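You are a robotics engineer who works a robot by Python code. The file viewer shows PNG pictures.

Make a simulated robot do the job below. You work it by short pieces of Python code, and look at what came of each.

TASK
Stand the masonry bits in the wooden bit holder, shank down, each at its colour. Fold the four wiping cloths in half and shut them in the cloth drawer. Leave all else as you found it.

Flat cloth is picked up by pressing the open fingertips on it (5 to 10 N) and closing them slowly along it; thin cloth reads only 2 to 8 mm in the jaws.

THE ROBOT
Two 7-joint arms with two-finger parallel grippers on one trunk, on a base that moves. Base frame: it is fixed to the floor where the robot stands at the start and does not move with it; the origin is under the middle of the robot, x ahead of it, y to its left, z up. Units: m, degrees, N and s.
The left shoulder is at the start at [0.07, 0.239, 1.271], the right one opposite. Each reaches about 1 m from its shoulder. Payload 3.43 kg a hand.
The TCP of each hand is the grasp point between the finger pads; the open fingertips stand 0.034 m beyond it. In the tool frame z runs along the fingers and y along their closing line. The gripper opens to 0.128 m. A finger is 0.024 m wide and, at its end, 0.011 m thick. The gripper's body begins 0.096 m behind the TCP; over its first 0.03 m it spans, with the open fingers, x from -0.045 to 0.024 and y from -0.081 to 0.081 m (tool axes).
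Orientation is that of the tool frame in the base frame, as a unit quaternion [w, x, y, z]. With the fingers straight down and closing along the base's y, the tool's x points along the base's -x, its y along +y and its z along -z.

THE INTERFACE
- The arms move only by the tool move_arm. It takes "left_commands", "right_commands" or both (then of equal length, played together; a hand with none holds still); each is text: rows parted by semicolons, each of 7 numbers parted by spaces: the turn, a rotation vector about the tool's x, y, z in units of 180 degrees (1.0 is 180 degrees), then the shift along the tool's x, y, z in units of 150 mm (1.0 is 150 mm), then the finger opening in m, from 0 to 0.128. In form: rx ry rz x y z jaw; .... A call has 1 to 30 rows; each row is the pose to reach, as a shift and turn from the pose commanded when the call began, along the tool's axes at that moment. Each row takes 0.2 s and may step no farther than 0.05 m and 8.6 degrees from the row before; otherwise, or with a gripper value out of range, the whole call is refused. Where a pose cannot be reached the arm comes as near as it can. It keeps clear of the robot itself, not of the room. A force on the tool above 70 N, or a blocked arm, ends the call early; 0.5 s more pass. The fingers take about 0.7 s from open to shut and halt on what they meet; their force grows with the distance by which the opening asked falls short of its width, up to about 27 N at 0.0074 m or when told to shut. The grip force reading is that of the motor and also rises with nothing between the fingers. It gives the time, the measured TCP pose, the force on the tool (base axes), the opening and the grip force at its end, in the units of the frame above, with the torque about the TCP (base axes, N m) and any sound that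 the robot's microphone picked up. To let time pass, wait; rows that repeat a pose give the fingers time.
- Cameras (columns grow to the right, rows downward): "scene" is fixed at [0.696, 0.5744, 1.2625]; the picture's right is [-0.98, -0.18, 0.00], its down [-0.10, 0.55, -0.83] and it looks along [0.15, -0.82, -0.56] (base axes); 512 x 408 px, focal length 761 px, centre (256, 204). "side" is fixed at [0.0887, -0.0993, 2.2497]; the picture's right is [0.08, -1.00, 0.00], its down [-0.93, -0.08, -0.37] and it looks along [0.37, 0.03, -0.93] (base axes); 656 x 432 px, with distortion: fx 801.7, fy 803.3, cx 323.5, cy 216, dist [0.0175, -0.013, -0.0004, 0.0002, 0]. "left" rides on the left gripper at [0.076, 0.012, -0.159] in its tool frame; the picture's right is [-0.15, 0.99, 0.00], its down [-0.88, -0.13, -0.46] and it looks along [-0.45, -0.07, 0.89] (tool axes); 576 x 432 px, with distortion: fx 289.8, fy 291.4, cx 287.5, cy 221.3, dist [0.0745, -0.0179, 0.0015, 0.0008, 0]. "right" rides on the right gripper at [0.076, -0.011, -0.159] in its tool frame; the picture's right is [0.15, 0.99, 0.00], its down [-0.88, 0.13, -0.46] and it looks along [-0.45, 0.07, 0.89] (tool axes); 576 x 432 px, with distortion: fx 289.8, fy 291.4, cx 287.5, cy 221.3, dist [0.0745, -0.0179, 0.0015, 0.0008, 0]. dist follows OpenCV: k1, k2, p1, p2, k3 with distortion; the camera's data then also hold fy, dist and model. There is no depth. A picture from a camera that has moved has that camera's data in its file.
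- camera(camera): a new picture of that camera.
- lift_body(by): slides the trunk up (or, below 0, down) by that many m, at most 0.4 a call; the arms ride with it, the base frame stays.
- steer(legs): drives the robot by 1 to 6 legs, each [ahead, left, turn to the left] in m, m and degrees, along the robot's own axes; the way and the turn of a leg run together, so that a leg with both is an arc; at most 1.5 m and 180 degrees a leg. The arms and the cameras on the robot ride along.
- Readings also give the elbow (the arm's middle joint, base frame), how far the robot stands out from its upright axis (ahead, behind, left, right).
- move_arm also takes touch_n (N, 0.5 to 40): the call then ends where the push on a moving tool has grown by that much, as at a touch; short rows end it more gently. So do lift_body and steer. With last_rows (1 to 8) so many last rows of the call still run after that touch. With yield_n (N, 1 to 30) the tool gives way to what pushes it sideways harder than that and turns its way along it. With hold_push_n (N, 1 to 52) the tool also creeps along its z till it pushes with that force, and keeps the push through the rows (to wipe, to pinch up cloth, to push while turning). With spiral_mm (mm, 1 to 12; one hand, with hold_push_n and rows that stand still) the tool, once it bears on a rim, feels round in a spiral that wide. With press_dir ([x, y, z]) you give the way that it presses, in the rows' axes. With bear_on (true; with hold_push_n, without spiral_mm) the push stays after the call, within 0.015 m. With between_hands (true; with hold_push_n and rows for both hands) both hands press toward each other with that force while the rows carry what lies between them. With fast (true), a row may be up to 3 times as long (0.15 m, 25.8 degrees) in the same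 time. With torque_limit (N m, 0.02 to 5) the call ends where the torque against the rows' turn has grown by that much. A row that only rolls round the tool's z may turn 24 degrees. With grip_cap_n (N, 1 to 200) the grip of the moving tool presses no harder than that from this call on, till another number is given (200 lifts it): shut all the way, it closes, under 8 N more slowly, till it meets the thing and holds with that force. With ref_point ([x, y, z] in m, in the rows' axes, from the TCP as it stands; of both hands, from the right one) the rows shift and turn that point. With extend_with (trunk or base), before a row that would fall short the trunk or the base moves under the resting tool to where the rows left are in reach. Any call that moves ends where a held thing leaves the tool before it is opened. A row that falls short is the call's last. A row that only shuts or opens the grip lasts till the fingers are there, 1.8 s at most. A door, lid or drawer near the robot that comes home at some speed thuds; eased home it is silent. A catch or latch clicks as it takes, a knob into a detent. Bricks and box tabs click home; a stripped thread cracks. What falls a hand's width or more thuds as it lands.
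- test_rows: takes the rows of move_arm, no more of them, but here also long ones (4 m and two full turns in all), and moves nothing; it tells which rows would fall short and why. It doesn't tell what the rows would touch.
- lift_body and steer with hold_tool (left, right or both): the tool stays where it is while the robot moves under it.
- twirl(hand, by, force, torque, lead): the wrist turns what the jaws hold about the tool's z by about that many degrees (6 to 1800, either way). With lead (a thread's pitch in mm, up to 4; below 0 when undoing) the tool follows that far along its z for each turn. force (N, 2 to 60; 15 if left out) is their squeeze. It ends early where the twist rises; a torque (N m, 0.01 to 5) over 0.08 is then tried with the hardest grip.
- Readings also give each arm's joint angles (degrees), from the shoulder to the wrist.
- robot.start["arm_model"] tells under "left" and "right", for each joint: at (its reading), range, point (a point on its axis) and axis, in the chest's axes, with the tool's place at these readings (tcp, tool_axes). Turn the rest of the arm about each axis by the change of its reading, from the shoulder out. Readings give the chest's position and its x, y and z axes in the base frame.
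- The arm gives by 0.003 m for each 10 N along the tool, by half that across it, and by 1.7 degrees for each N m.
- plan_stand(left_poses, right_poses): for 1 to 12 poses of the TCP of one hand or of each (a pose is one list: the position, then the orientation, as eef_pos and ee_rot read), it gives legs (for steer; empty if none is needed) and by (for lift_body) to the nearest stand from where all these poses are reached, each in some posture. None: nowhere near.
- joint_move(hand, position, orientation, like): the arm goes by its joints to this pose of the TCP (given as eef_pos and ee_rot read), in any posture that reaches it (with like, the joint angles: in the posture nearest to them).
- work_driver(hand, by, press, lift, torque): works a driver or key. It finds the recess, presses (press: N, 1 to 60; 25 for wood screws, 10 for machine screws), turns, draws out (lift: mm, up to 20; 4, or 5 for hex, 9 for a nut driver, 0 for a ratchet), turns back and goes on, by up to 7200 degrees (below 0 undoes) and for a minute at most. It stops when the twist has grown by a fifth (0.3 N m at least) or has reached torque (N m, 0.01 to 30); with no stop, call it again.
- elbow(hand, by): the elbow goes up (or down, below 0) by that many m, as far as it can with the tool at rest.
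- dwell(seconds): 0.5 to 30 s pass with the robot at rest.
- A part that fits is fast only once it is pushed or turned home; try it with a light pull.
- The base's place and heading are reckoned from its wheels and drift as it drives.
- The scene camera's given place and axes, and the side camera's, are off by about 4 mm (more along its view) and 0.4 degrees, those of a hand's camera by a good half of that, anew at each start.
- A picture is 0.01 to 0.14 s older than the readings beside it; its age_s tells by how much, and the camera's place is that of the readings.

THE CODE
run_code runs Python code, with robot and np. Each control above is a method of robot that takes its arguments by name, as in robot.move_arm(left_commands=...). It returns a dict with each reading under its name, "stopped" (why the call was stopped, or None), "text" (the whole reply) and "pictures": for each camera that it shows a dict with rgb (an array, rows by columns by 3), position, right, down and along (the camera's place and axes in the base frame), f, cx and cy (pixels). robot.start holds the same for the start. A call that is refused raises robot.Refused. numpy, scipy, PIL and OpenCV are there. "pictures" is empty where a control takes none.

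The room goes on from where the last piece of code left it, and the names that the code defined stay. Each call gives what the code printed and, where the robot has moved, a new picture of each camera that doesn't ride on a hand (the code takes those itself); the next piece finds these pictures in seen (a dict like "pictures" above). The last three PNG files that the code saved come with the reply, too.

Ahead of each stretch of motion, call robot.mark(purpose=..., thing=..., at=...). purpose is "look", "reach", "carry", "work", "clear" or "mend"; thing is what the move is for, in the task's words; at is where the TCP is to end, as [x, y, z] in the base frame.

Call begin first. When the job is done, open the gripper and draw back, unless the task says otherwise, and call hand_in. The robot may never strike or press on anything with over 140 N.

Request:
begin()

```text
The code runs in /workdir/runs/start0.
clock: 0.0
left_eef_pos: [0.6982, 0.1814, 0.9141]
left_ee_rot: [-0.001, -0.001, 1.0, 0.001]
left_ft_force: [0.0, 0.0, 0.0]
left_moment: [0.0, 0.0, 0.0]
left_finger_gap: 0.1281
left_grip_force: 0.0
left_joint angles: [65.8, 26.0, -65.2, 78.1, 65.7, -97.9, 45.7]
left_elbow: [0.439, 0.401, 1.12]
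right_eef_pos: [0.4348, -0.2893, 0.8604]
right_ee_rot: [0.0, -0.001, 1.0, 0.0]
right_ft_force: [0.0, 0.0, 0.0]
right_moment: [0.0, 0.0, 0.0]
right_finger_gap: 0.1281
right_grip_force: 0.0
right_joint angles: [20.6, 42.0, -29.5, 128.0, 52.4, -115.1, 50.5]
right_elbow: [0.212, -0.514, 0.973]
trunk travel left (down, up): [-0.751, 0.189]
robot x, y, heading: [-0.002, -0.003, 0.3]
stands out: [0.75, 0.3, 0.49, 0.6]
chest position: [0.0049, -0.0006, 1.2707]
chest axes: [[1.0, 0.0001, -0.0039], [-0.0001, 1.0, 0.0005], [0.0039, -0.0005, 1.0]]
at 0 s; pictures: scene, side
```

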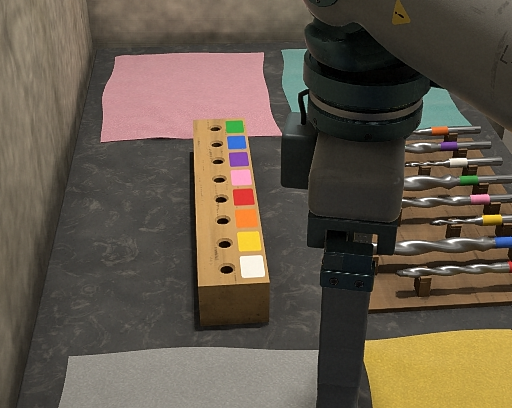

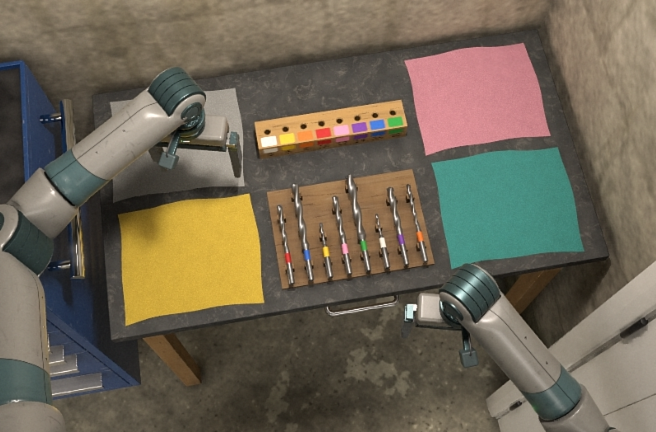

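```python
from PIL import Image
import cv2, json
print(robot.start.keys())
for k,v in robot.start.items():
    if k not in ('pictures','text'): print(k, v)
P={}
for c in ['scene','side','left','right']:
    r=robot.camera(camera=c)
    P[c]=r['pictures'][c]
    print(c,{k:v for k,v in P[c].items() if k!='rgb'})
def save(img,name,s=2):
    im=Image.fromarray(np.asarray(img).astype(np.uint8))
    im=im.resize((int(im.width*s),int(im.height*s)),Image.LANCZOS); im.save(name)
save(P['side']['rgb'],'side.png',2.5)
save(P['left']['rgb'],'left.png',2)
save(P['right']['rgb'],'right.png',2)
```

```text
dict_keys(['stopped', 'text', 'clock', 'left_eef_pos', 'left_ee_rot', 'left_ft_force', 'left_moment', 'left_finger_gap', 'left_grip_force', 'left_joint angles', 'left_elbow', 'right_eef_pos', 'right_ee_rot', 'right_ft_force', 'right_moment', 'right_finger_gap', 'right_grip_force', 'right_joint angles', 'right_elbow', 'trunk travel left (down, up)', 'robot x, y, heading', 'stands out', 'chest position', 'chest axes', 'pictures', 'arm_model'])
stopped None
clock 0.0
left_eef_pos [0.6982, 0.1814, 0.9141]
left_ee_rot [-0.001, -0.001, 1.0, 0.001]
left_ft_force [0.0, 0.0, 0.0]
left_moment [0.0, 0.0, 0.0]
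left_finger_gap 0.1281
left_grip_force 0.0
left_joint angles [65.8, 26.0, -65.2, 78.1, 65.7, -97.9, 45.7]
left_elbow [0.439, 0.401, 1.12]
right_eef_pos [0.4348, -0.2893, 0.8604]
right_ee_rot [0.0, -0.001, 1.0, 0.0]
right_ft_force [0.0, 0.0, 0.0]
right_moment [0.0, 0.0, 0.0]
right_finger_gap 0.1281
right_grip_force 0.0
right_joint angles [20.6, 42.0, -29.5, 128.0, 52.4, -115.1, 50.5]
right_elbow [0.212, -0.514, 0.973]
trunk travel left (down, up) [-0.751, 0.189]
robot x, y, heading [-0.002, -0.003, 0.3]
stands out [0.75, 0.3, 0.49, 0.6]
chest position [0.0049, -0.0006, 1.2707]
chest axes [[1.0, 0.0001, -0.0039], [-0.0001, 1.0, 0.0005], [0.0039, -0.0005, 1.0]]
arm_model {'left': {'at': [65.75, 25.99, -65.23, 78.09, 65.66, -97.87, 45.68], 'range': [[-66.0, 170.0], [-23.0, 147.0], [-147.0, 147.0], [2.0, 144.0], [-164.0, 164.0], [-115.0, 115.0], [-172.0, 172.0]], 'point': [[0.0651, 0.1639, 0.0005], [0.0651, 0.2401, 0.0005], [0.1706, 0.2964, -0.0466], [0.4342, 0.4011, -0.1492], [0.5314, 0.3443, -0.1472], [0.6898, 0.1822, -0.115], [0.6901, 0.1823, -0.17]], 'axis': [[0.0, -1.0, 0.0005], [0.4072, 0.0005, 0.9133], [-0.821, -0.438, 0.3662], [-0.202, -0.3771, -0.9039], [-0.6919, 0.7081, -0.1407], [-0.7148, -0.6993, -0.0045], [-0.0058, -0.0004, 1.0]], 'slides': [False, False, False, False, False, False, False], 'tcp': [0.6911, 0.1823, -0.351], 'tool_axes': [[-1.0, -0.0009, -0.0058], [-0.0009, 1.0, 0.0004], [0.0058, 0.0004, -1.0]]}, 'right': {'at': [20.61, 42.04, -29.5, 127.97, 52.39, -115.12, 50.51], 'range': [[-66.0, 170.0], [-23.0, 147.0], [-147.0, 147.0], [2.0, 144.0], [-164.0, 164.0], [-115.0, 115.0], [-172.0, 172.0]], 'point': [[0.0651, -0.1626, 0.0007], [0.0651, -0.2388, 0.0007], [0.099, -0.3249, -0.0884], [0.2086, -0.5139, -0.2964], [0.2956, -0.4484, -0.2682], [0.4264, -0.288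, -0.1703], [0.4268, -0.2881, -0.2253]], 'axis': [[0.0, -1.0, 0.0005], [-0.9346, -0.0002, -0.3556], [0.2641, -0.67, -0.6938], [0.2529, -0.646, 0.7202], [0.5712, 0.7005, 0.4278], [0.7729, -0.6345, 0.0069], [0.0076, -0.0017, -1.0]], 'slides': [False, False, False, False, False, False, False], 'tcp': [0.4282, -0.2884, -0.4063], 'tool_axes': [[-1.0, -0.0019, -0.0076], [-0.0019, 1.0, -0.0017], [0.0076, -0.0017, -1.0]]}}
scene {'position': array([0.696 , 0.5744, 1.2625]), 'right': array([-0.9844, -0.1758,  0.    ]), 'down': array([-0.0984,  0.5509, -0.8288]), 'along': array([ 0.1457, -0.8159, -0.5596]), 'f': 761.3, 'cx': 256.0, 'cy': 204.0, 'age_s': 0.068}
side {'position': array([ 0.0887, -0.0993,  2.2497]), 'right': array([ 0.0845, -0.9964,  0.    ]), 'down': array([-0.9271, -0.0786, -0.3666]), 'along': array([ 0.3653,  0.031 , -0.9304]), 'f': 801.7, 'cx': 323.5, 'cy': 216.0, 'fy': 803.3, 'dist': array([ 0.0175, -0.013 , -0.0004,  0.0002,  0.    ]), 'model': 'radial', 'age_s': 0.087}
left {'position': array([0.6232, 0.1926, 1.074 ]), 'right': array([0.1467, 0.9892, 0.0011]), 'down': array([ 0.8814, -0.1312,  0.4539]), 'along': array([ 0.4491, -0.0656, -0.8911]), 'f': 289.8, 'cx': 287.5, 'cy': 221.3, 'fy': 291.4, 'dist': array([ 0.0745, -0.0179,  0.0015,  0.0008,  0.    ]), 'model': 'radial', 'age_s': 0.036}
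right {'position': array([ 0.3585, -0.3001,  1.0207]), 'right': array([-1.471e-01,  9.891e-01, -3.000e-04]), 'down': array([0.8805, 0.1311, 0.4555]), 'along': array([ 0.4506,  0.0667, -0.8902]), 'f': 289.8, 'cx': 287.5, 'cy': 221.3, 'fy': 291.4, 'dist': array([ 0.0745, -0.0179,  0.0015,  0.0008,  0.    ]), 'model': 'radial', 'age_s': 0.031}
at 0 s; pictures: side.png, left.png, right.png
```

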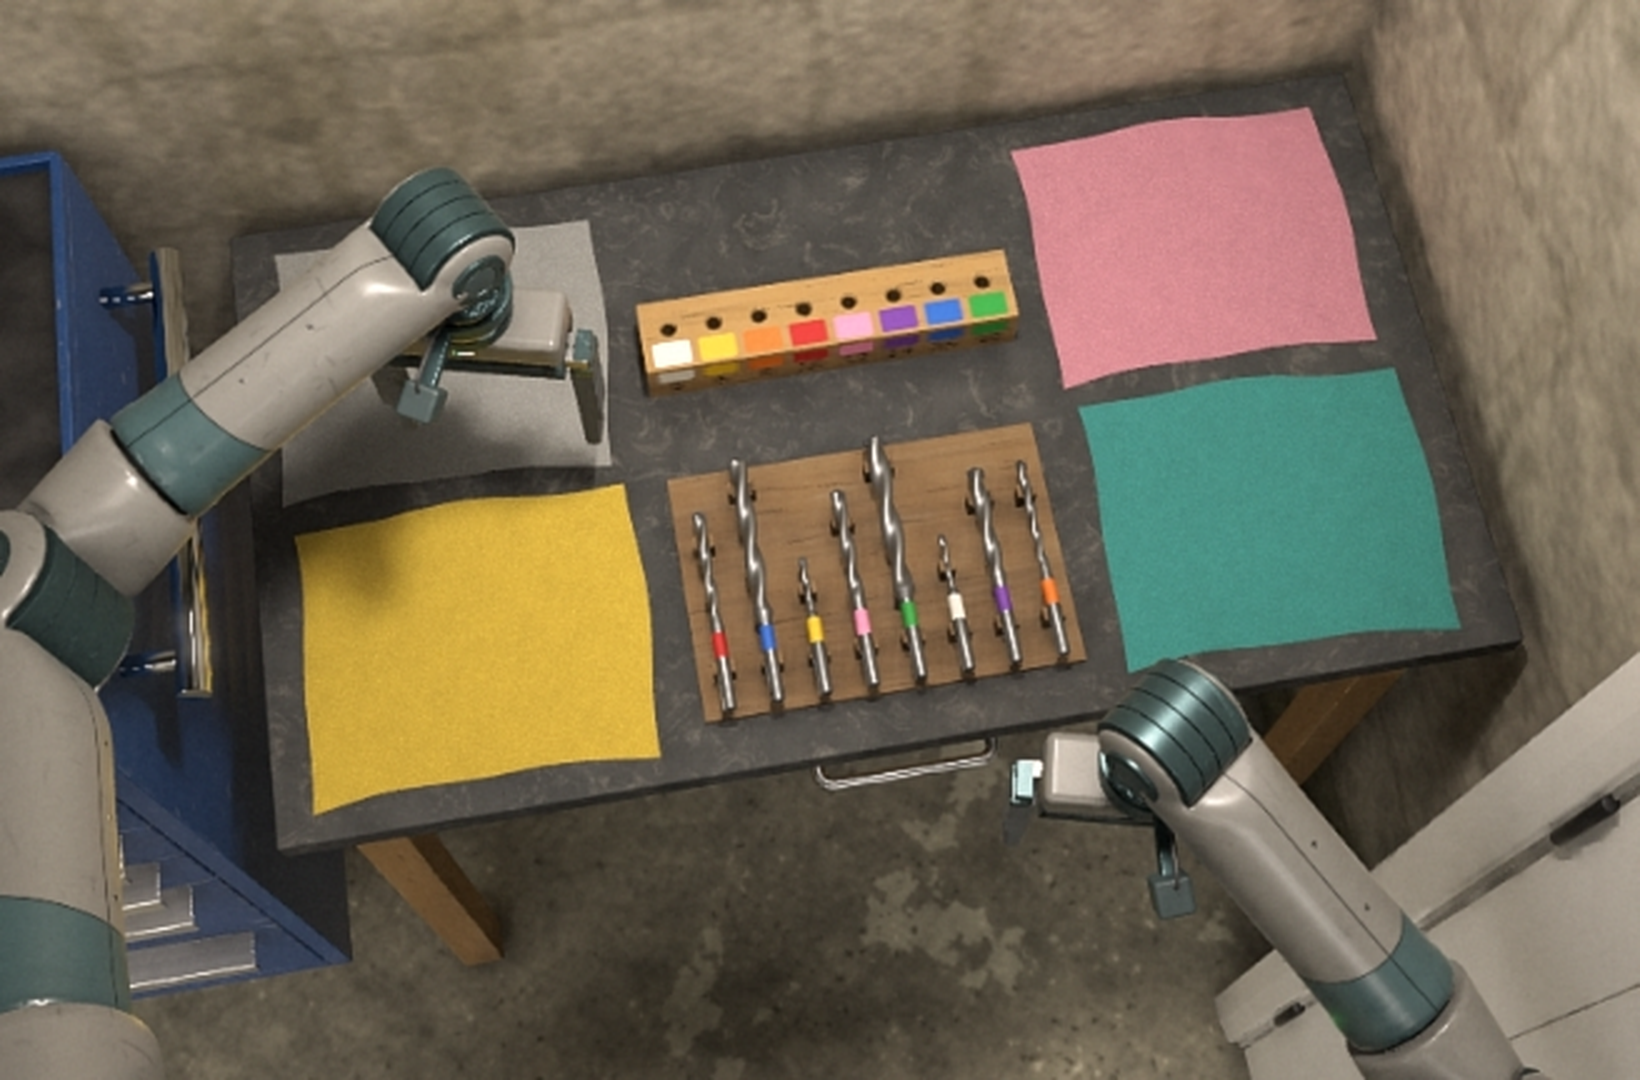

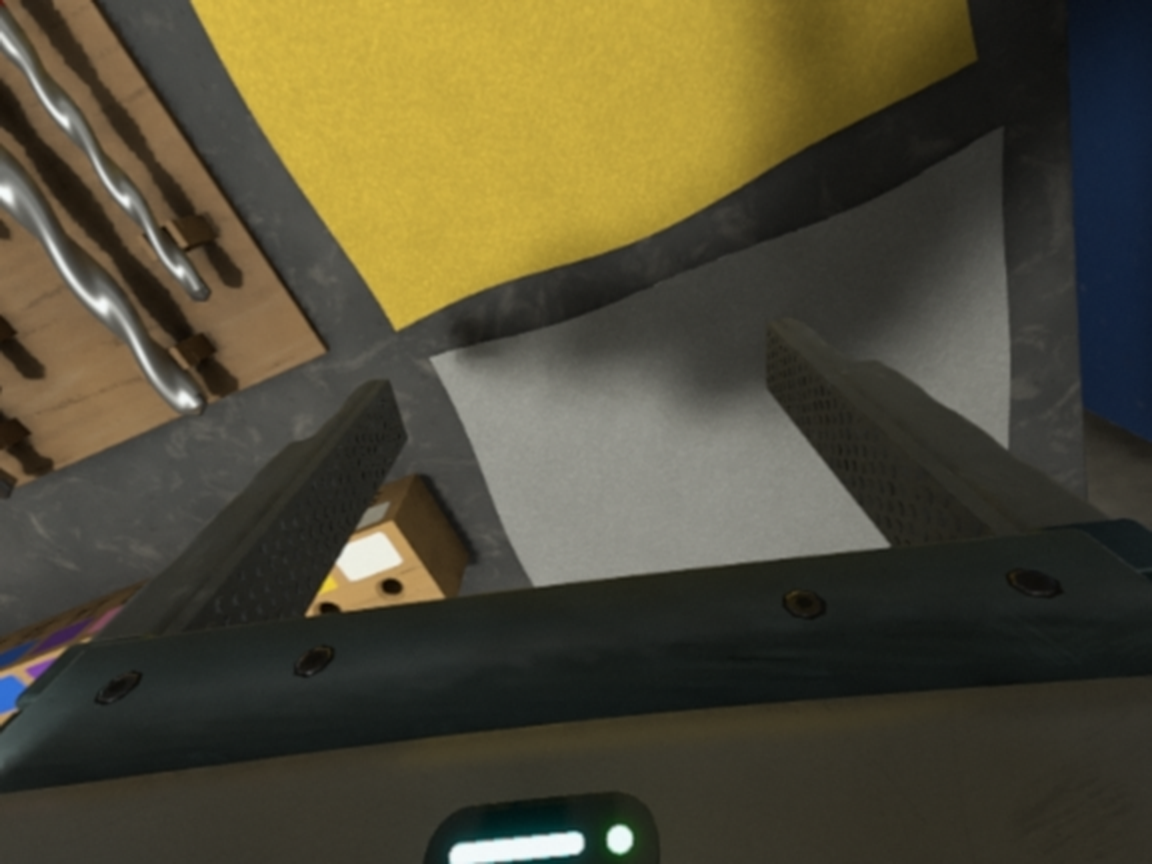

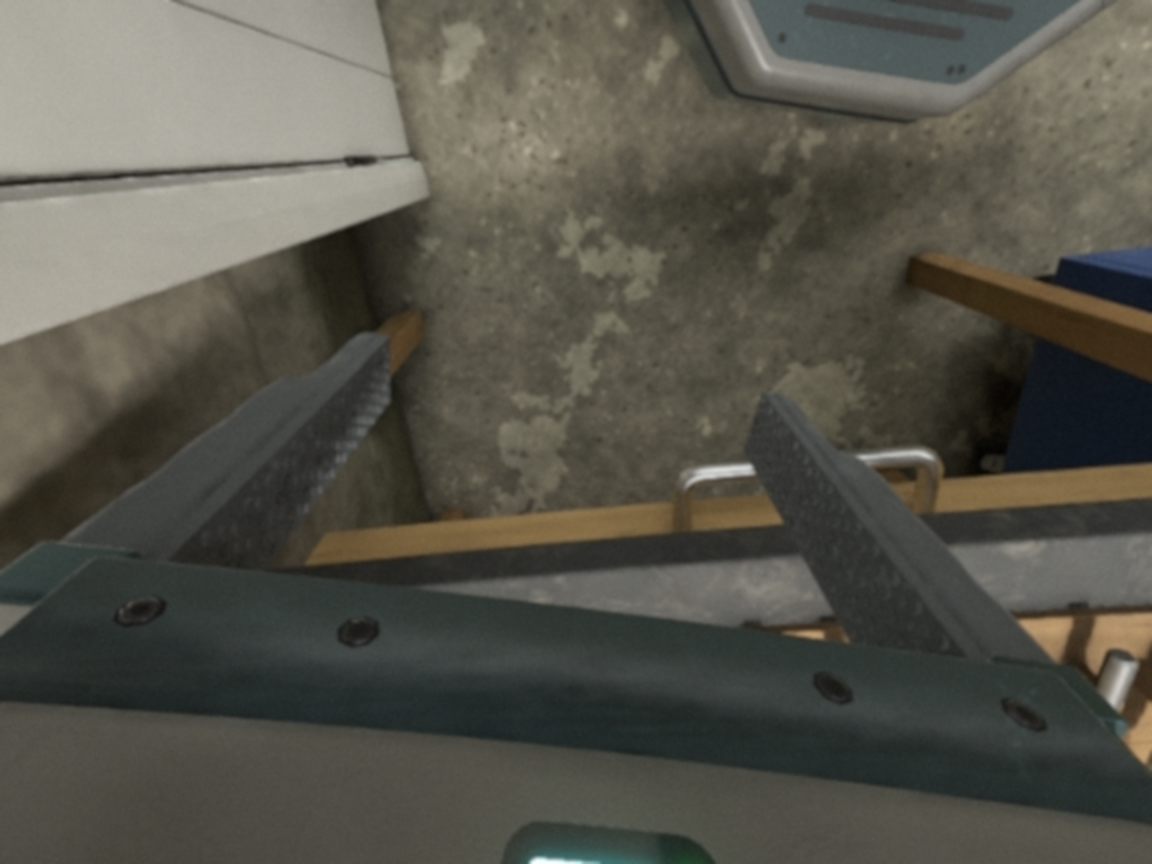

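```python
from scipy.spatial.transform import Rotation as Rot
def camK(c):
    K=np.array([[c['f'],0,c['cx']],[0,c.get('fy',c['f']),c['cy']],[0,0,1.]])
    d=np.array(c.get('dist',np.zeros(5)),float)
    R=np.array([c['right'],c['down'],c['along']],float)
    U,_,Vt=np.linalg.svd(R); R=U@Vt
    return K,d,R,np.array(c['position'],float)
def ray(c,uv):
    K,d,R,p=camK(c)
    n=cv2.undistortPoints(np.array([[uv]],float),K,d)[0,0]
    v=R.T@np.array([n[0],n[1],1]); return p,v/np.linalg.norm(v)
def onz(c,uv,z):
    p,v=ray(c,uv); return p+v*(z-p[2])/v[2]
def proj(c,X):
    K,d,R,p=camK(c)
    X=np.atleast_2d(np.array(X,float))
    uv,_=cv2.projectPoints((X-p)@R.T,np.zeros(3),np.zeros(3),K,d)
    return uv[:,0] if len(X)>1 else uv[0,0]
def tri(obs):
    A=np.zeros((3,3));b=np.zeros(3);rs=[]
    for c,uv in obs:
        p,v=ray(c,uv);M=np.eye(3)-np.outer(v,v);A+=M;b+=M@p;rs.append((p,M))
    X=np.linalg.solve(A,b)
    return X,[round(float(np.linalg.norm(M@(X-p))),4) for p,M in rs]
from PIL import ImageDraw
def crop(c,box,name,s=6,grid=10,marks=None):
    img=c['rgb'] if isinstance(c,dict) else c
    x0,y0,x1,y1=box
    im=Image.fromarray(np.asarray(img).astype(np.uint8)).crop(box).resize(((x1-x0)*s,(y1-y0)*s),Image.BICUBIC)
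    d=ImageDraw.Draw(im)
    if grid:
        for x in range((x0//grid+1)*grid,x1,grid):
            X=(x-x0+.5)*s; d.line([X,0,X,8],fill=(0,255,255)); d.text((X-8,9),str(x),fill=(0,255,255))
        for y in range((y0//grid+1)*grid,y1,grid):
            Y=(y-y0+.5)*s; d.line([0,Y,8,Y],fill=(0,255,255)); d.text((10,Y-5),str(y),fill=(0,255,255))
    if marks is not None:
        for m in marks:
            X=(m[0]-x0+.5)*s;Y=(m[1]-y0+.5)*s
            d.line([X-5,Y,X+5,Y],fill=(255,0,255));d.line([X,Y-5,X,Y+5],fill=(255,0,255))
    im.save(name)
np.set_printoptions(precision=4,suppress=True,linewidth=160)
P0=dict(P)
crop(P['side'],(245,90,445,325),'a.png',6)
crop(P['scene'],(180,105,290,340),'b.png',6)
crop(P['scene'],(360,110,512,320),'c.png',6)
```

```text
at 0 s; pictures: a.png, b.png, c.png
```

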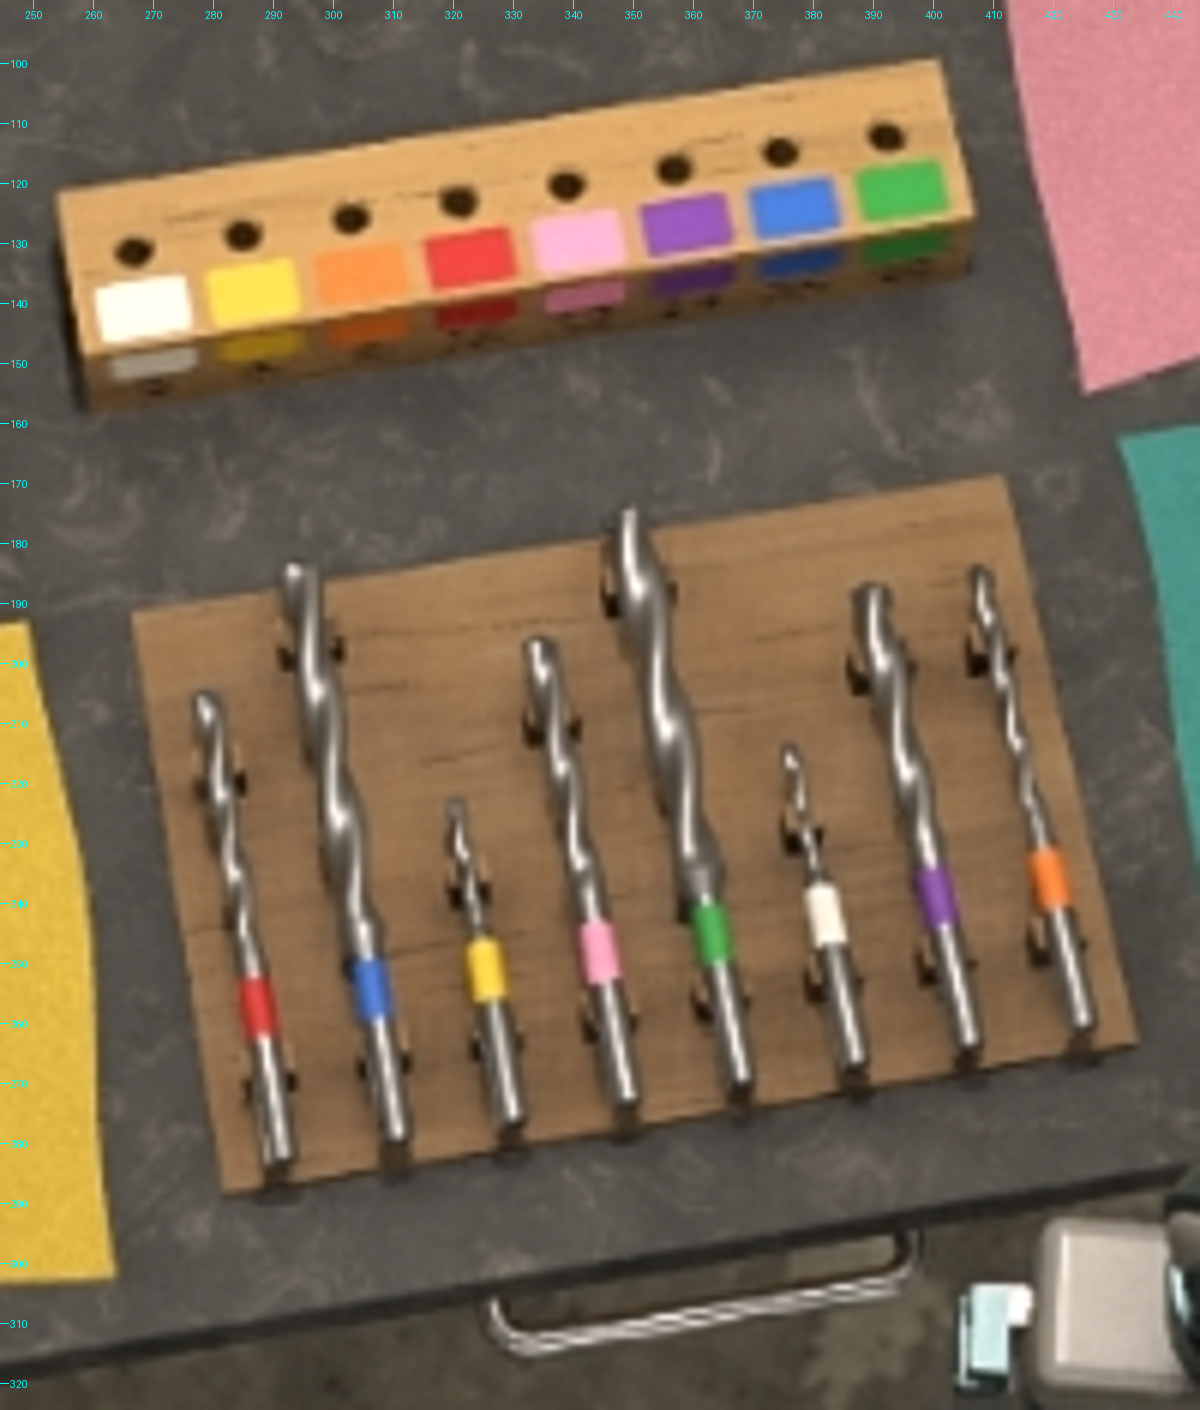

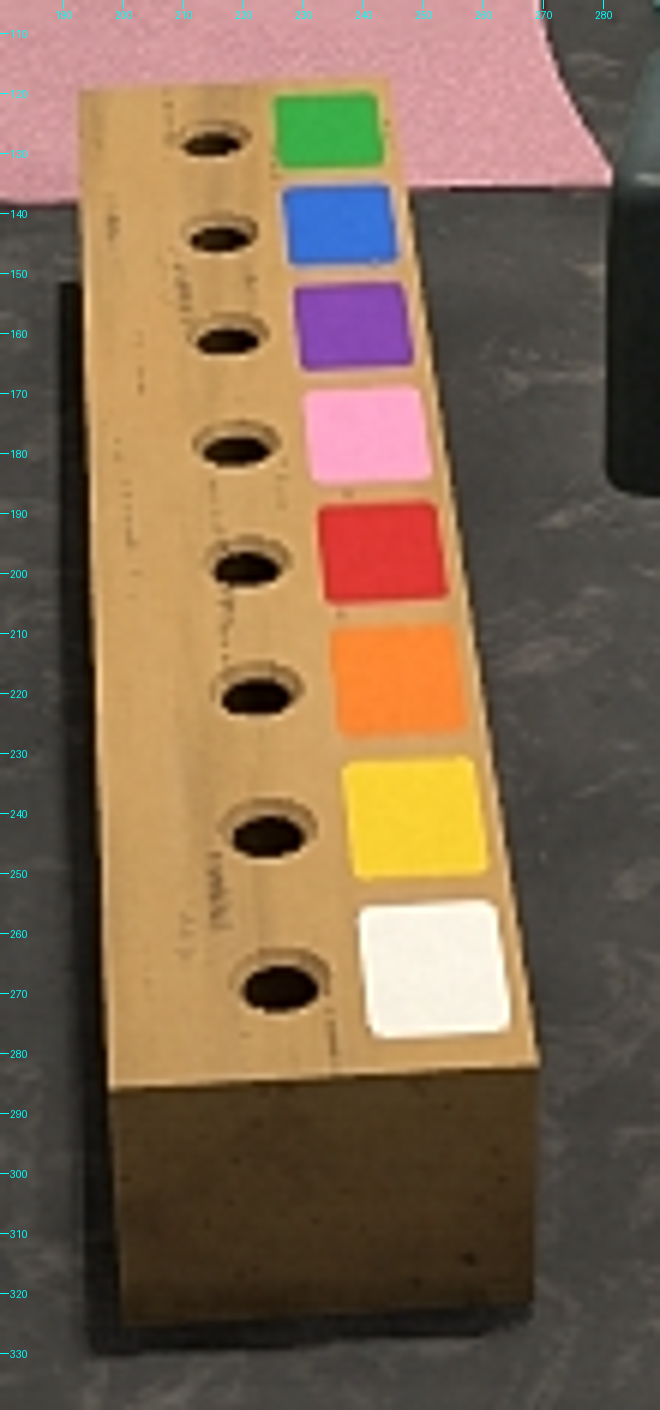

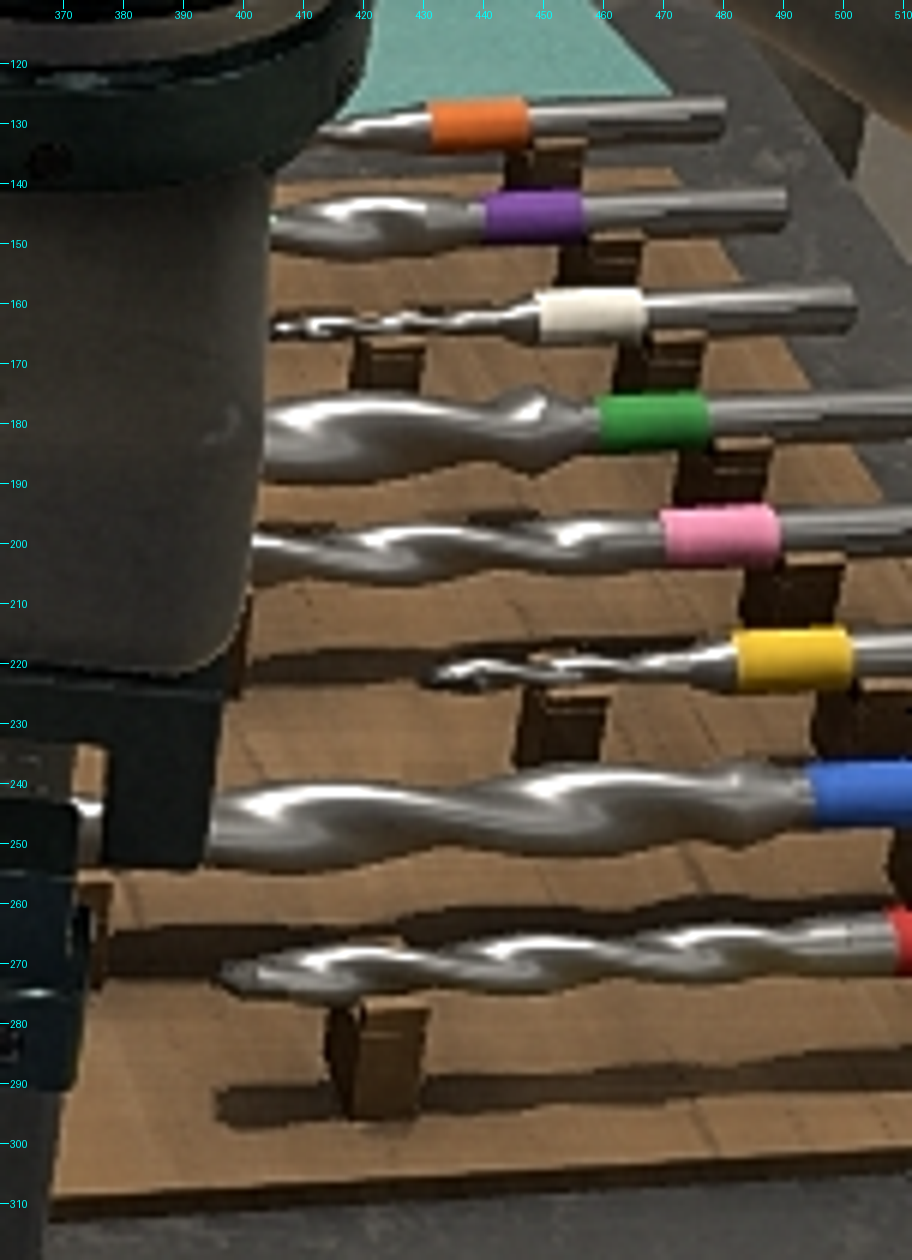

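```python
S,C,L,Rr=P0['side'],P0['scene'],P0['left'],P0['right']
def cp(box,s,X,Y): return (box[0]+X/s-.5, box[1]+Y/s-.5)
A=lambda X,Y:cp((245,90),6,X,Y); B=lambda X,Y:cp((180,105),6,X,Y); Cc=lambda X,Y:cp((360,110),6,X,Y)
cols=['white','yellow','orange','red','pink','purple','blue','green']
hs=[(134,251),(243,235),(351,218),(459,201),(567,185),(674,169),(780,152),(886,136)]
hc=[(283,980),(270,828),(258,688),(249,561),(238,444),(229,334),(221,233),(214,138)]
for n,a,b in zip(cols,hs,hc): print(n,tri([(S,A(*a)),(C,B(*b))]))
print('white hole 3',tri([(S,A(134,251)),(C,B(283,980)),(L,(391/2-.25,586/2-.25))]), tri([(C,B(283,980)),(L,(391/2-.25,586/2-.25))]))
print('holder corners')
for a,b in [((57,191),(108,1088)),((82,355),(540,1065)),((940,59),(78,90)),((974,214),(390,76)),((88,411),(533,1302))]:
    print(tri([(S,A(*a)),(C,B(*b))]))
print('bands')
for n,a,b in [('orange',(1050,878),(479,124)),('purple',(937,896),(533,215)),('white',(826,914),(591,314)),('green',(712,933),(653,421)),('pink',(600,952),(721,535)),('yellow',(486,969),(793,658))]:
    print(n,tri([(S,A(*a)),(C,Cc(*b))]))
print('ends')
for n,a,b in [('orange',(1085,1029),(724,117)),('purple',(971,1047),(787,208)),('white',(857,1066),(854,308)),('yel tip',(455,797),(420,677)),('red tip',(205,690),(218,973))]:
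    print(n,tri([(S,A(*a)),(C,Cc(*b))]))
print('cloth corner yellow', tri([(S,(624/2.5-.3,484/2.5-.3)),(L,(397/2-.25,331/2-.25))]))
print('cloth corner yellow2', tri([(S,(295/2.5-.3,536/2.5-.3)),(L,(977/2-.25,59/2-.25))]))
print('cloth corner grey', tri([(S,(611/2.5-.3,465/2.5-.3)),(L,(429/2-.25,357/2-.25))]))
print('pink', tri([(S,(1012/2.5-.3,151/2.5-.3)),(C,(100,141))]),tri([(S,(1310/2.5-.3,107/2.5-.3)),(C,(116,55))]),tri([(S,(1376/2.5-.3,340/2.5-.3)),(C,(264,52))]))
print('board corner', tri([(S,A(131,613)),(L,(327/2-.25,350/2-.25))]))
print('handle', tri([(S,A(520,1345)),(Rr,(932/2,458/2))]),tri([(S,A(905,1280)),(Rr,(688/2,478/2))]))
```

```text
white (array([0.8095, 0.0729, 0.8478]), [0.0021, 0.0021])
yellow (array([0.8186, 0.038 , 0.8479]), [0.0024, 0.0024])
orange (array([0.8278, 0.0033, 0.8484]), [0.0026, 0.0026])
red (array([ 0.8368, -0.0314,  0.8486]), [0.0026, 0.0026])
pink (array([ 0.8461, -0.0662,  0.8484]), [0.0028, 0.0028])
purple (array([ 0.8551, -0.1008,  0.8488]), [0.0031, 0.0031])
blue (array([ 0.8642, -0.1351,  0.8492]), [0.0031, 0.0031])
green (array([ 0.873 , -0.1696,  0.8496]), [0.0033, 0.0033])
white hole 3 (array([0.8085, 0.0721, 0.8452]), [0.0014, 0.004, 0.0038]) (array([0.8107, 0.0681, 0.8413]), [0.0035, 0.0035])
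holder corners
(array([0.8289, 0.1006, 0.8479]), [0.0018, 0.0018])
(array([0.7701, 0.0854, 0.8481]), [0.0019, 0.0019])
(array([ 0.9038, -0.1859,  0.8486]), [0.0032, 0.0032])
(array([ 0.8456, -0.1998,  0.8501]), [0.0026, 0.0026])
(array([0.7707, 0.0868, 0.8046]), [0.0017, 0.0017])
bands
orange (array([ 0.6214, -0.2357,  0.8356]), [0.002, 0.002])
purple (array([ 0.6123, -0.2008,  0.8358]), [0.0019, 0.0019])
white (array([ 0.6032, -0.1665,  0.8355]), [0.0016, 0.0016])
green (array([ 0.5939, -0.1315,  0.8352]), [0.0016, 0.0016])
pink (array([ 0.5846, -0.0972,  0.835 ]), [0.0014, 0.0014])
yellow (array([ 0.5757, -0.0622,  0.8351]), [0.0011, 0.0011])
ends
orange (array([ 0.5736, -0.2489,  0.8344]), [0.0025, 0.0025])
purple (array([ 0.5644, -0.214 ,  0.8346]), [0.0022, 0.0022])
white (array([ 0.5552, -0.1792,  0.8341]), [0.002, 0.002])
yel tip (array([ 0.634 , -0.048 ,  0.8332]), [0.0024, 0.0024])
red tip (array([0.6639, 0.0344, 0.8331]), [0.0027, 0.0027])
cloth corner yellow (array([0.6893, 0.0979, 0.8057]), [0.0015, 0.0015])
cloth corner yellow2 (array([0.622 , 0.3424, 0.8135]), [0.0015, 0.0015])
cloth corner grey (array([0.7036, 0.1098, 0.8072]), [0.0017, 0.0017])
pink (array([ 1.0227, -0.1906,  0.8058]), [0.0033, 0.0033]) (array([ 1.0857, -0.4387,  0.8087]), [0.0041, 0.0041]) (array([ 0.8704, -0.491 ,  0.8077]), [0.0042, 0.0042])
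board corner (array([0.6932, 0.0647, 0.81  ]), [0.0021, 0.0021])
handle (array([ 0.4845, -0.081 ,  0.7306]), [0.0009, 0.0009]) (array([ 0.5208, -0.2061,  0.7213]), [0.0029, 0.0029])
at 0 s; pictures: none, as the robot has not moved
```

```python
th=np.radians(14.65)
U=np.array([np.cos(th),np.sin(th),0]);V=np.array([-np.sin(th),np.cos(th),0]);Z=np.array([0,0,1.])
RB=np.array([U,V,Z]).T
def b2w(p): return RB@np.array(p,float)
def w2b(p): return RB.T@np.array(p,float)
s25=lambda X,Y:(X/2.5-.3,Y/2.5-.3)
for n,p in dict(FR=(1521,640),RR=(1347,72),RL=(232,238),FL=(278,848)).items(): print(n,w2b(onz(S,s25(*p),0.804)))
cl=dict(yellow=[(295,536),(624,484),(660,757),(314,815)],grey=[(274,255),(589,220),(611,465),(283,505)],pink=[(1012,151),(1310,107),(1376,340),(1064,388)],teal=[(1079,408),(1395,368),(1461,629),(1128,671)])
for n,ps in cl.items(): print(n,[w2b(onz(S,s25(*p),0.806))[:2] for p in ps])
print('holes',[w2b(onz(S,A(*a),0.848))[:2] for a in hs])
bitpx=dict(red=((279,1162),(257,1007),(205,690),(270,1080),(220,780)),blue=((398,1141),(372,988),(298,563),(385,1060),(310,652)),yellow=((514,1125),(486,969),(455,797),(497,1040),(468,888)),pink=((629,1104),(600,952),(538,636),(610,1018),(551,728)),green=((742,1086),(712,933),(628,507),(720,1002),(638,595)),white=((857,1066),(826,914),(790,745),(833,982),(802,835)),purple=((971,1047),(937,896),(870,583),(945,960),(880,672)),orange=((1085,1029),(1050,878),(978,565),(1057,942),(990,655)))
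for n,ps in bitpx.items(): print(n,[w2b(onz(S,A(*p),0.835 if i<3 else 0.825))[:2] for i,p in enumerate(ps)])
print('handle',w2b([0.4845,-0.081,0.7306]),w2b([0.5208,-0.2061,0.7213]))
for n,p in dict(doorfoot=(1215,998),cabfoot=(350,960),legL=(500,958)).items(): print(n,w2b(onz(S,s25(*p),0.0)))
for p in [(425,165),(430,197),(735,97),(915,121),(960,113),(380,0),(360,230),(430,510)]: print('right cam floor',p,w2b(onz(Rr,(p[0]/2,p[1]/2),0)))
print('door foot', w2b(tri([(S,s25(1215,998)),(Rr,(430/2,197/2))])[0]))
print(robot.start['text'])
help(robot)
```

```text
FR [ 0.4504 -0.7337  0.804 ]
RR [ 0.966  -0.7394  0.804 ]
RL [0.9662 0.2073 0.804 ]
FL [0.4509 0.208  0.804 ]
yellow [array([0.6929, 0.1765]), array([ 0.6929, -0.0804]), array([ 0.4704, -0.0766]), array([0.4704, 0.1798])]
grey [array([0.9432, 0.1741]), array([ 0.9321, -0.0843]), array([ 0.7107, -0.0725]), array([0.7205, 0.1837])]
pink [array([ 0.9373, -0.442 ]), array([ 0.9364, -0.6986]), array([ 0.7143, -0.6939]), array([ 0.7155, -0.4376])]
teal [array([ 0.6963, -0.4456]), array([ 0.6875, -0.7021]), array([ 0.4661, -0.6907]), array([ 0.4764, -0.4342])]
holes [array([ 0.7993, -0.1334]), array([ 0.799 , -0.1694]), array([ 0.7991, -0.2052]), array([ 0.7993, -0.2411]), array([ 0.7991, -0.2771]), array([ 0.7989, -0.3128]), array([ 0.7991, -0.3484]), array([ 0.799 , -0.3839])]
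red [array([ 0.4898, -0.1321]), array([ 0.5402, -0.1331]), array([ 0.6477, -0.1331]), array([ 0.5194, -0.1335]), array([ 0.6206, -0.1333])]
blue [array([ 0.4902, -0.1691]), array([ 0.5403, -0.1692]), array([ 0.6862, -0.1692]), array([ 0.5197, -0.1697]), array([ 0.6592, -0.1684])]
yellow [array([ 0.4892, -0.205 ]), array([ 0.5404, -0.2051]), array([ 0.5984, -0.2053]), array([ 0.5202, -0.2051]), array([ 0.5712, -0.2048])]
pink [array([ 0.4898, -0.241 ]), array([ 0.5398, -0.2411]), array([ 0.648 , -0.2407]), array([ 0.5213, -0.2411]), array([ 0.6202, -0.2401])]
green [array([ 0.4895, -0.2763]), array([ 0.54  , -0.2766]), array([ 0.6875, -0.2772]), array([ 0.5206, -0.2759]), array([ 0.6608, -0.2759])]
white [array([ 0.4898, -0.3125]), array([ 0.5401, -0.3128]), array([ 0.5976, -0.3127]), array([ 0.5211, -0.3119]), array([ 0.5708, -0.3119])]
purple [array([ 0.4899, -0.3484]), array([ 0.5401, -0.3482]), array([ 0.648 , -0.3488]), array([ 0.5222, -0.3479]), array([ 0.6212, -0.3474])]
orange [array([ 0.4896, -0.3843]), array([ 0.5399, -0.3842]), array([ 0.6483, -0.3842]), array([ 0.5221, -0.3837]), array([ 0.621 , -0.3834])]
handle [ 0.4483 -0.2009  0.7306] [ 0.4517 -0.3311  0.7213]
doorfoot [ 0.3234 -0.6188  0.    ]
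cabfoot [0.5278 0.3201 0.    ]
legL [0.5014 0.1554 0.    ]
right cam floor (425, 165) [ 0.281  -0.6192  0.    ]
right cam floor (430, 197) [ 0.3261 -0.622   0.    ]
right cam floor (735, 97) [ 0.2442 -0.1393  0.    ]
right cam floor (915, 121) [0.3091 0.1263 0.    ]
right cam floor (960, 113) [0.3073 0.1889 0.    ]
right cam floor (380, 0) [ 0.0785 -0.6328  0.    ]
right cam floor (360, 230) [ 0.3635 -0.7471  0.    ]
right cam floor (430, 510) [ 0.9138 -0.7561  0.    ]
door foot [ 0.3274 -0.6275 -0.0312]
clock: 0.0
left_eef_pos: [0.6982, 0.1814, 0.9141]
left_ee_rot: [-0.001, -0.001, 1.0, 0.001]
left_ft_force: [0.0, 0.0, 0.0]
left_moment: [0.0, 0.0, 0.0]
left_finger_gap: 0.1281
left_grip_force: 0.0
left_joint angles: [65.8, 26.0, -65.2, 78.1, 65.7, -97.9, 45.7]
left_elbow: [0.439, 0.401, 1.12]
right_eef_pos: [0.4348, -0.2893, 0.8604]
right_ee_rot: [0.0, -0.001, 1.0, 0.0]
right_ft_force: [0.0, 0.0, 0.0]
right_moment: [0.0, 0.0, 0.0]
right_finger_gap: 0.1281
right_grip_force: 0.0
right_joint angles: [20.6, 42.0, -29.5, 128.0, 52.4, -115.1, 50.5]
right_elbow: [0.212, -0.514, 0.973]
trunk travel left (down, up): [-0.751, 0.189]
robot x, y, heading: [-0.002, -0.003, 0.3]
stands out: [0.75, 0.3, 0.49, 0.6]
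chest position: [0.0049, -0.0006, 1.2707]
chest axes: [[1.0, 0.0001, -0.0039], [-0.0001, 1.0, 0.0005], [0.0039, -0.0005, 1.0]]
Help on Robot in module __main__ object:

class Robot(builtins.object)
 |  Methods defined here:
 |
 |  __getattr__(self, name)
 |
 |  __init__(self)
 |      Initialize self.  See help(type(self)) for accurate signature.
 |
 |  ----------------------------------------------------------------------
 |  Data descriptors defined here:
 |
 |  __dict__
 |      dictionary for instance variables
 |
 |  __weakref__
 |      list of weak references to the object
 |
 |  ----------------------------------------------------------------------
 |  Data and other attributes defined here:
 |
 |  Refused = <class '__main__.Refused'>
at 0 s; pictures: none, as the robot has not moved
```

```python
from scipy.optimize import least_squares
from scipy.spatial.transform import Slerp
AM=robot.start['arm_model']
def q2R(q): return Rot.from_quat([q[1],q[2],q[3],q[0]]).as_matrix()
def R2q(R):
    x,y,z,w=Rot.from_matrix(R).as_quat(); return [float(w),float(x),float(y),float(z)]
def rodr(a,t):
    a=np.array(a,float);a/=np.linalg.norm(a);K=np.array([[0,-a[2],a[1]],[a[2],0,-a[0]],[-a[1],a[0],0]])
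    return np.eye(3)+np.sin(t)*K+(1-np.cos(t))*K@K
def fk(h,q,chest=None):
    m=AM[h];R=np.eye(3);t=np.zeros(3);pts=[]
    for i in range(7):
        p=np.array(m['point'][i]);pts.append(R@p+t)
        Ri=rodr(m['axis'][i],np.radians(q[i]-m['at'][i]))
        t=t+R@(p-Ri@p);R=R@Ri
    tcp=R@np.array(m['tcp'])+t;Rt=R@np.array(m['tool_axes']).T
    cp_,cR=chest if chest is not None else (np.array(ST['chest position']),np.array(ST['chest axes']).T)
    return cR@tcp+cp_,cR@Rt,[cR@p+cp_ for p in pts]
ST=dict(robot.start)
for h in ['left','right']: print(fk(h,ST[h+'_joint angles'])[:2])
def ik(h,p,R,q0,chest=None,w=0.002):
    rg=np.array(AM[h]['range'],float)
    def f(q):
        a,b,_=fk(h,q,chest)
        return np.r_[(a-p)*10,Rot.from_matrix(b@R.T).as_rotvec()*3,w*np.radians(q-q0)]
    s=least_squares(f,np.clip(q0,rg[:,0]+.1,rg[:,1]-.1),bounds=(rg[:,0],rg[:,1]))
    a,b,pts=fk(h,s.x,chest)
    return s.x,np.linalg.norm(a-p),pts
# orientation in bench axes: pitch>0 fingers point ahead (+u), yaw about vertical
R0=np.array([[-1,0,0],[0,1,0],[0,0,-1.]]).T
def ori(pitch=0,yaw=0,roll=0):
    return RB@Rot.from_euler('z',yaw,degrees=True).as_matrix()@Rot.from_euler('y',-pitch,degrees=True).as_matrix()@Rot.from_euler('x',roll,degrees=True).as_matrix()@R0
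print(RB.T@ori(60))
def row(p0,Ra,p,R,j):
    rv=Rot.from_matrix(Ra.T@R).as_rotvec()/np.pi; d=Ra.T@(p-p0)/0.15
    return ' '.join('%.5f'%x for x in np.r_[rv,d])+' %.4f'%j
p0=np.array(ST['right_eef_pos']);Ra=q2R(ST['right_ee_rot'])
for al in (20,30):
    r=robot.test_rows(right_commands=';'.join([row(p0,Ra,b2w([0.5,-0.33,0.95]),ori(0),0.03),row(p0,Ra,b2w([0.56,-0.277,0.85]),ori(-al),0.03),row(p0,Ra,b2w([0.6,-0.3,0.95]),ori(0),0.03),row(p0,Ra,b2w([0.78,-0.384,0.88]),ori(90-al),0.03)]))
    print(r)
```

```text
(array([0.6948, 0.182 , 0.9178]), array([[-1.    , -0.0014,  0.0022],
       [-0.0014,  1.    ,  0.0004],
       [-0.0022,  0.0004, -1.    ]]))
(array([ 0.4315, -0.2882,  0.8626]), array([[-1.    , -0.0029,  0.004 ],
       [-0.0029,  1.    , -0.    ],
       [-0.004 , -0.    , -1.    ]]))
[[-0.5   -0.     0.866]
 [ 0.     1.    -0.   ]
 [-0.866  0.    -0.5  ]]
{'stopped': None, 'text': 'every row is in reach', 'every row is in reach': '', 'pictures': {}}
{'stopped': None, 'text': 'every row is in reach', 'every row is in reach': '', 'pictures': {}}
at 0 s; pictures: scene, side
```

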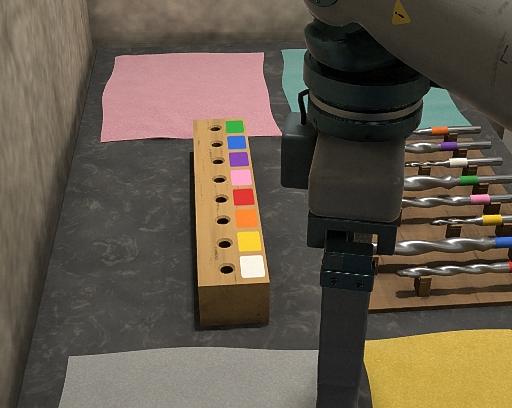

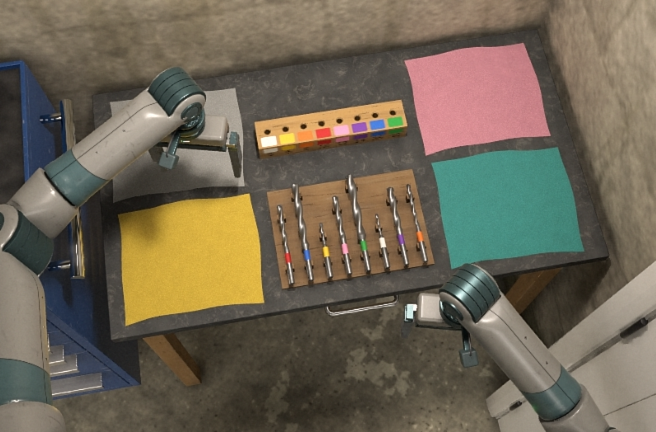

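```python
def chest(dz): return (np.array(robot.start['chest position'])+[0.003,0,dz],np.array(robot.start['chest axes']).T)
def postures(h,p,R,dz,n=14):
    out=[];rg=np.array(AM[h]['range'],float);ch=chest(dz)
    for q3 in np.linspace(-100,40,n+1):
        def f(x):
            q=np.r_[x[:2],q3,x[2:]];a,b,_=fk(h,q,ch)
            return np.r_[(a-p)*10,Rot.from_matrix(b@R.T).as_rotvec()*3]
        idx=[0,1,3,4,5,6]
        best=None
        for x0 in ([50,20,70,20,-80,10],[40,20,70,70,-30,-60]):
            s=least_squares(f,x0,bounds=(rg[idx,0],rg[idx,1]),max_nfev=40)
            if s.cost<1e-5: best=s;break
        if best is not None:
            q=np.r_[best.x[:2],q3,best.x[2:]];out.append((q.round(0),w2b(fk(h,q,ch)[2][3]).round(3)))
    return out
for dz in (0,0.06,0.12):
  for nm,p,R in [('pick',b2w([0.565,-0.384,0.852]),ori(-30)),('ins',b2w([0.78,-0.384,0.88]),ori(60))]:
    print(dz,nm)
    for q,e in postures('right',p,R,dz,7): print('   ',q,e)
```

```text
0 pick
    [  76.   19. -100.   51.   98.  -99.   18.] [ 0.372 -0.457  1.168]
    [  69.   19.  -80.   51.   82. -108.   18.] [ 0.359 -0.454  1.126]
0 ins
    [  70.   32. -100.   77.    7.  -32.   86.] [ 0.305 -0.532  1.137]
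    [ 59.  32. -80.  77.  13. -34.  65.] [ 0.28  -0.525  1.082]
    [ 49.  28. -60.  77.  17. -37.  44.] [ 0.259 -0.5    1.027]
    [ 40.  22. -40.  77.  19. -41.  24.] [ 0.246 -0.455  0.976]
    [ 34.  11. -20.  77.  18. -46.   3.] [ 0.243 -0.386  0.937]
    [ 31.  -1.   0.  77.  15. -50. -18.] [ 0.256 -0.303  0.923]
    [ 34. -14.  20.  77.  10. -54. -38.] [ 0.283 -0.225  0.94 ]
0.06 pick
    [  71.   15. -100.   42.   96.  -96.   13.] [ 0.375 -0.427  1.19 ]
    [  65.   15.  -80.   42.   78. -104.   12.] [ 0.363 -0.424  1.158]
    [  59.   13.  -60.   42.   59. -111.    9.] [ 0.353 -0.409  1.127]
    [  54.  -15.   40.   42.  -54. -112.  -29.] [ 0.376 -0.25   1.107]
0.06 ins
    [  65.   28. -100.   69.   -2.  -27.   93.] [ 0.307 -0.51   1.161]
    [ 55.  28. -80.  69.   6. -28.  69.] [ 0.28  -0.502  1.112]
    [ 46.  25. -60.  69.  12. -30.  46.] [ 0.258 -0.478  1.064]
    [ 38.  19. -40.  69.  17. -33.  23.] [ 0.242 -0.435  1.02 ]
    [ 32.  10. -20.  69.  19. -37.   0.] [ 0.238 -0.374  0.988]
    [ 30.  -1.   0.  69.  18. -41. -21.] [ 0.248 -0.302  0.977]
    [ 32. -12.  20.  69.  14. -45. -41.] [ 0.272 -0.234  0.991]
    [ 38. -22.  40.  69.  10. -48. -59.] [ 0.304 -0.184  1.025]
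0.12 pick
    [  66.    7. -100.   22.   94.  -93.    2.] [ 0.382 -0.365  1.209]
    [ 62.   7. -80.  22.  74. -97.   2.] [ 0.376 -0.364  1.196]
    [  59.    5.  -60.   22.   54. -101.    0.] [ 0.371 -0.358  1.184]
    [  56.    3.  -40.   22.   34. -104.   -3.] [ 0.368 -0.347  1.175]
    [  55.    0.  -20.   22.   13. -106.   -7.] [ 0.368 -0.334  1.169]
    [  54.   -3.    0.   22.   -8. -106.  -12.] [ 0.37  -0.32   1.167]
    [  55.   -6.   20.   22.  -29. -105.  -16.] [ 0.374 -0.307  1.169]
    [  56.   -9.   40.   22.  -49. -102.  -20.] [ 0.379 -0.295  1.176]
0.12 ins
    [  60.   24. -100.   58.  -13.  -22.  103.] [ 0.31  -0.478  1.185]
    [ 52.  24. -80.  58.  -4. -21.  76.] [ 0.284 -0.471  1.145]
    [ 44.  21. -60.  58.   7. -21.  48.] [ 0.262 -0.449  1.105]
    [ 37.  16. -40.  58.  16. -23.  20.] [ 0.247 -0.412  1.071]
    [ 32.   8. -20.  58.  21. -27.  -5.] [ 0.242 -0.361  1.047]
    [ 30.  -1.   0.  58.  23. -32. -27.] [ 0.25  -0.303  1.038]
    [ 32. -10.  20.  58.  21. -36. -47.] [ 0.27  -0.249  1.049]
    [ 37. -18.  40.  58.  17. -40. -65.] [ 0.297 -0.208  1.074]
at 0 s; pictures: none, as the robot has not moved
```

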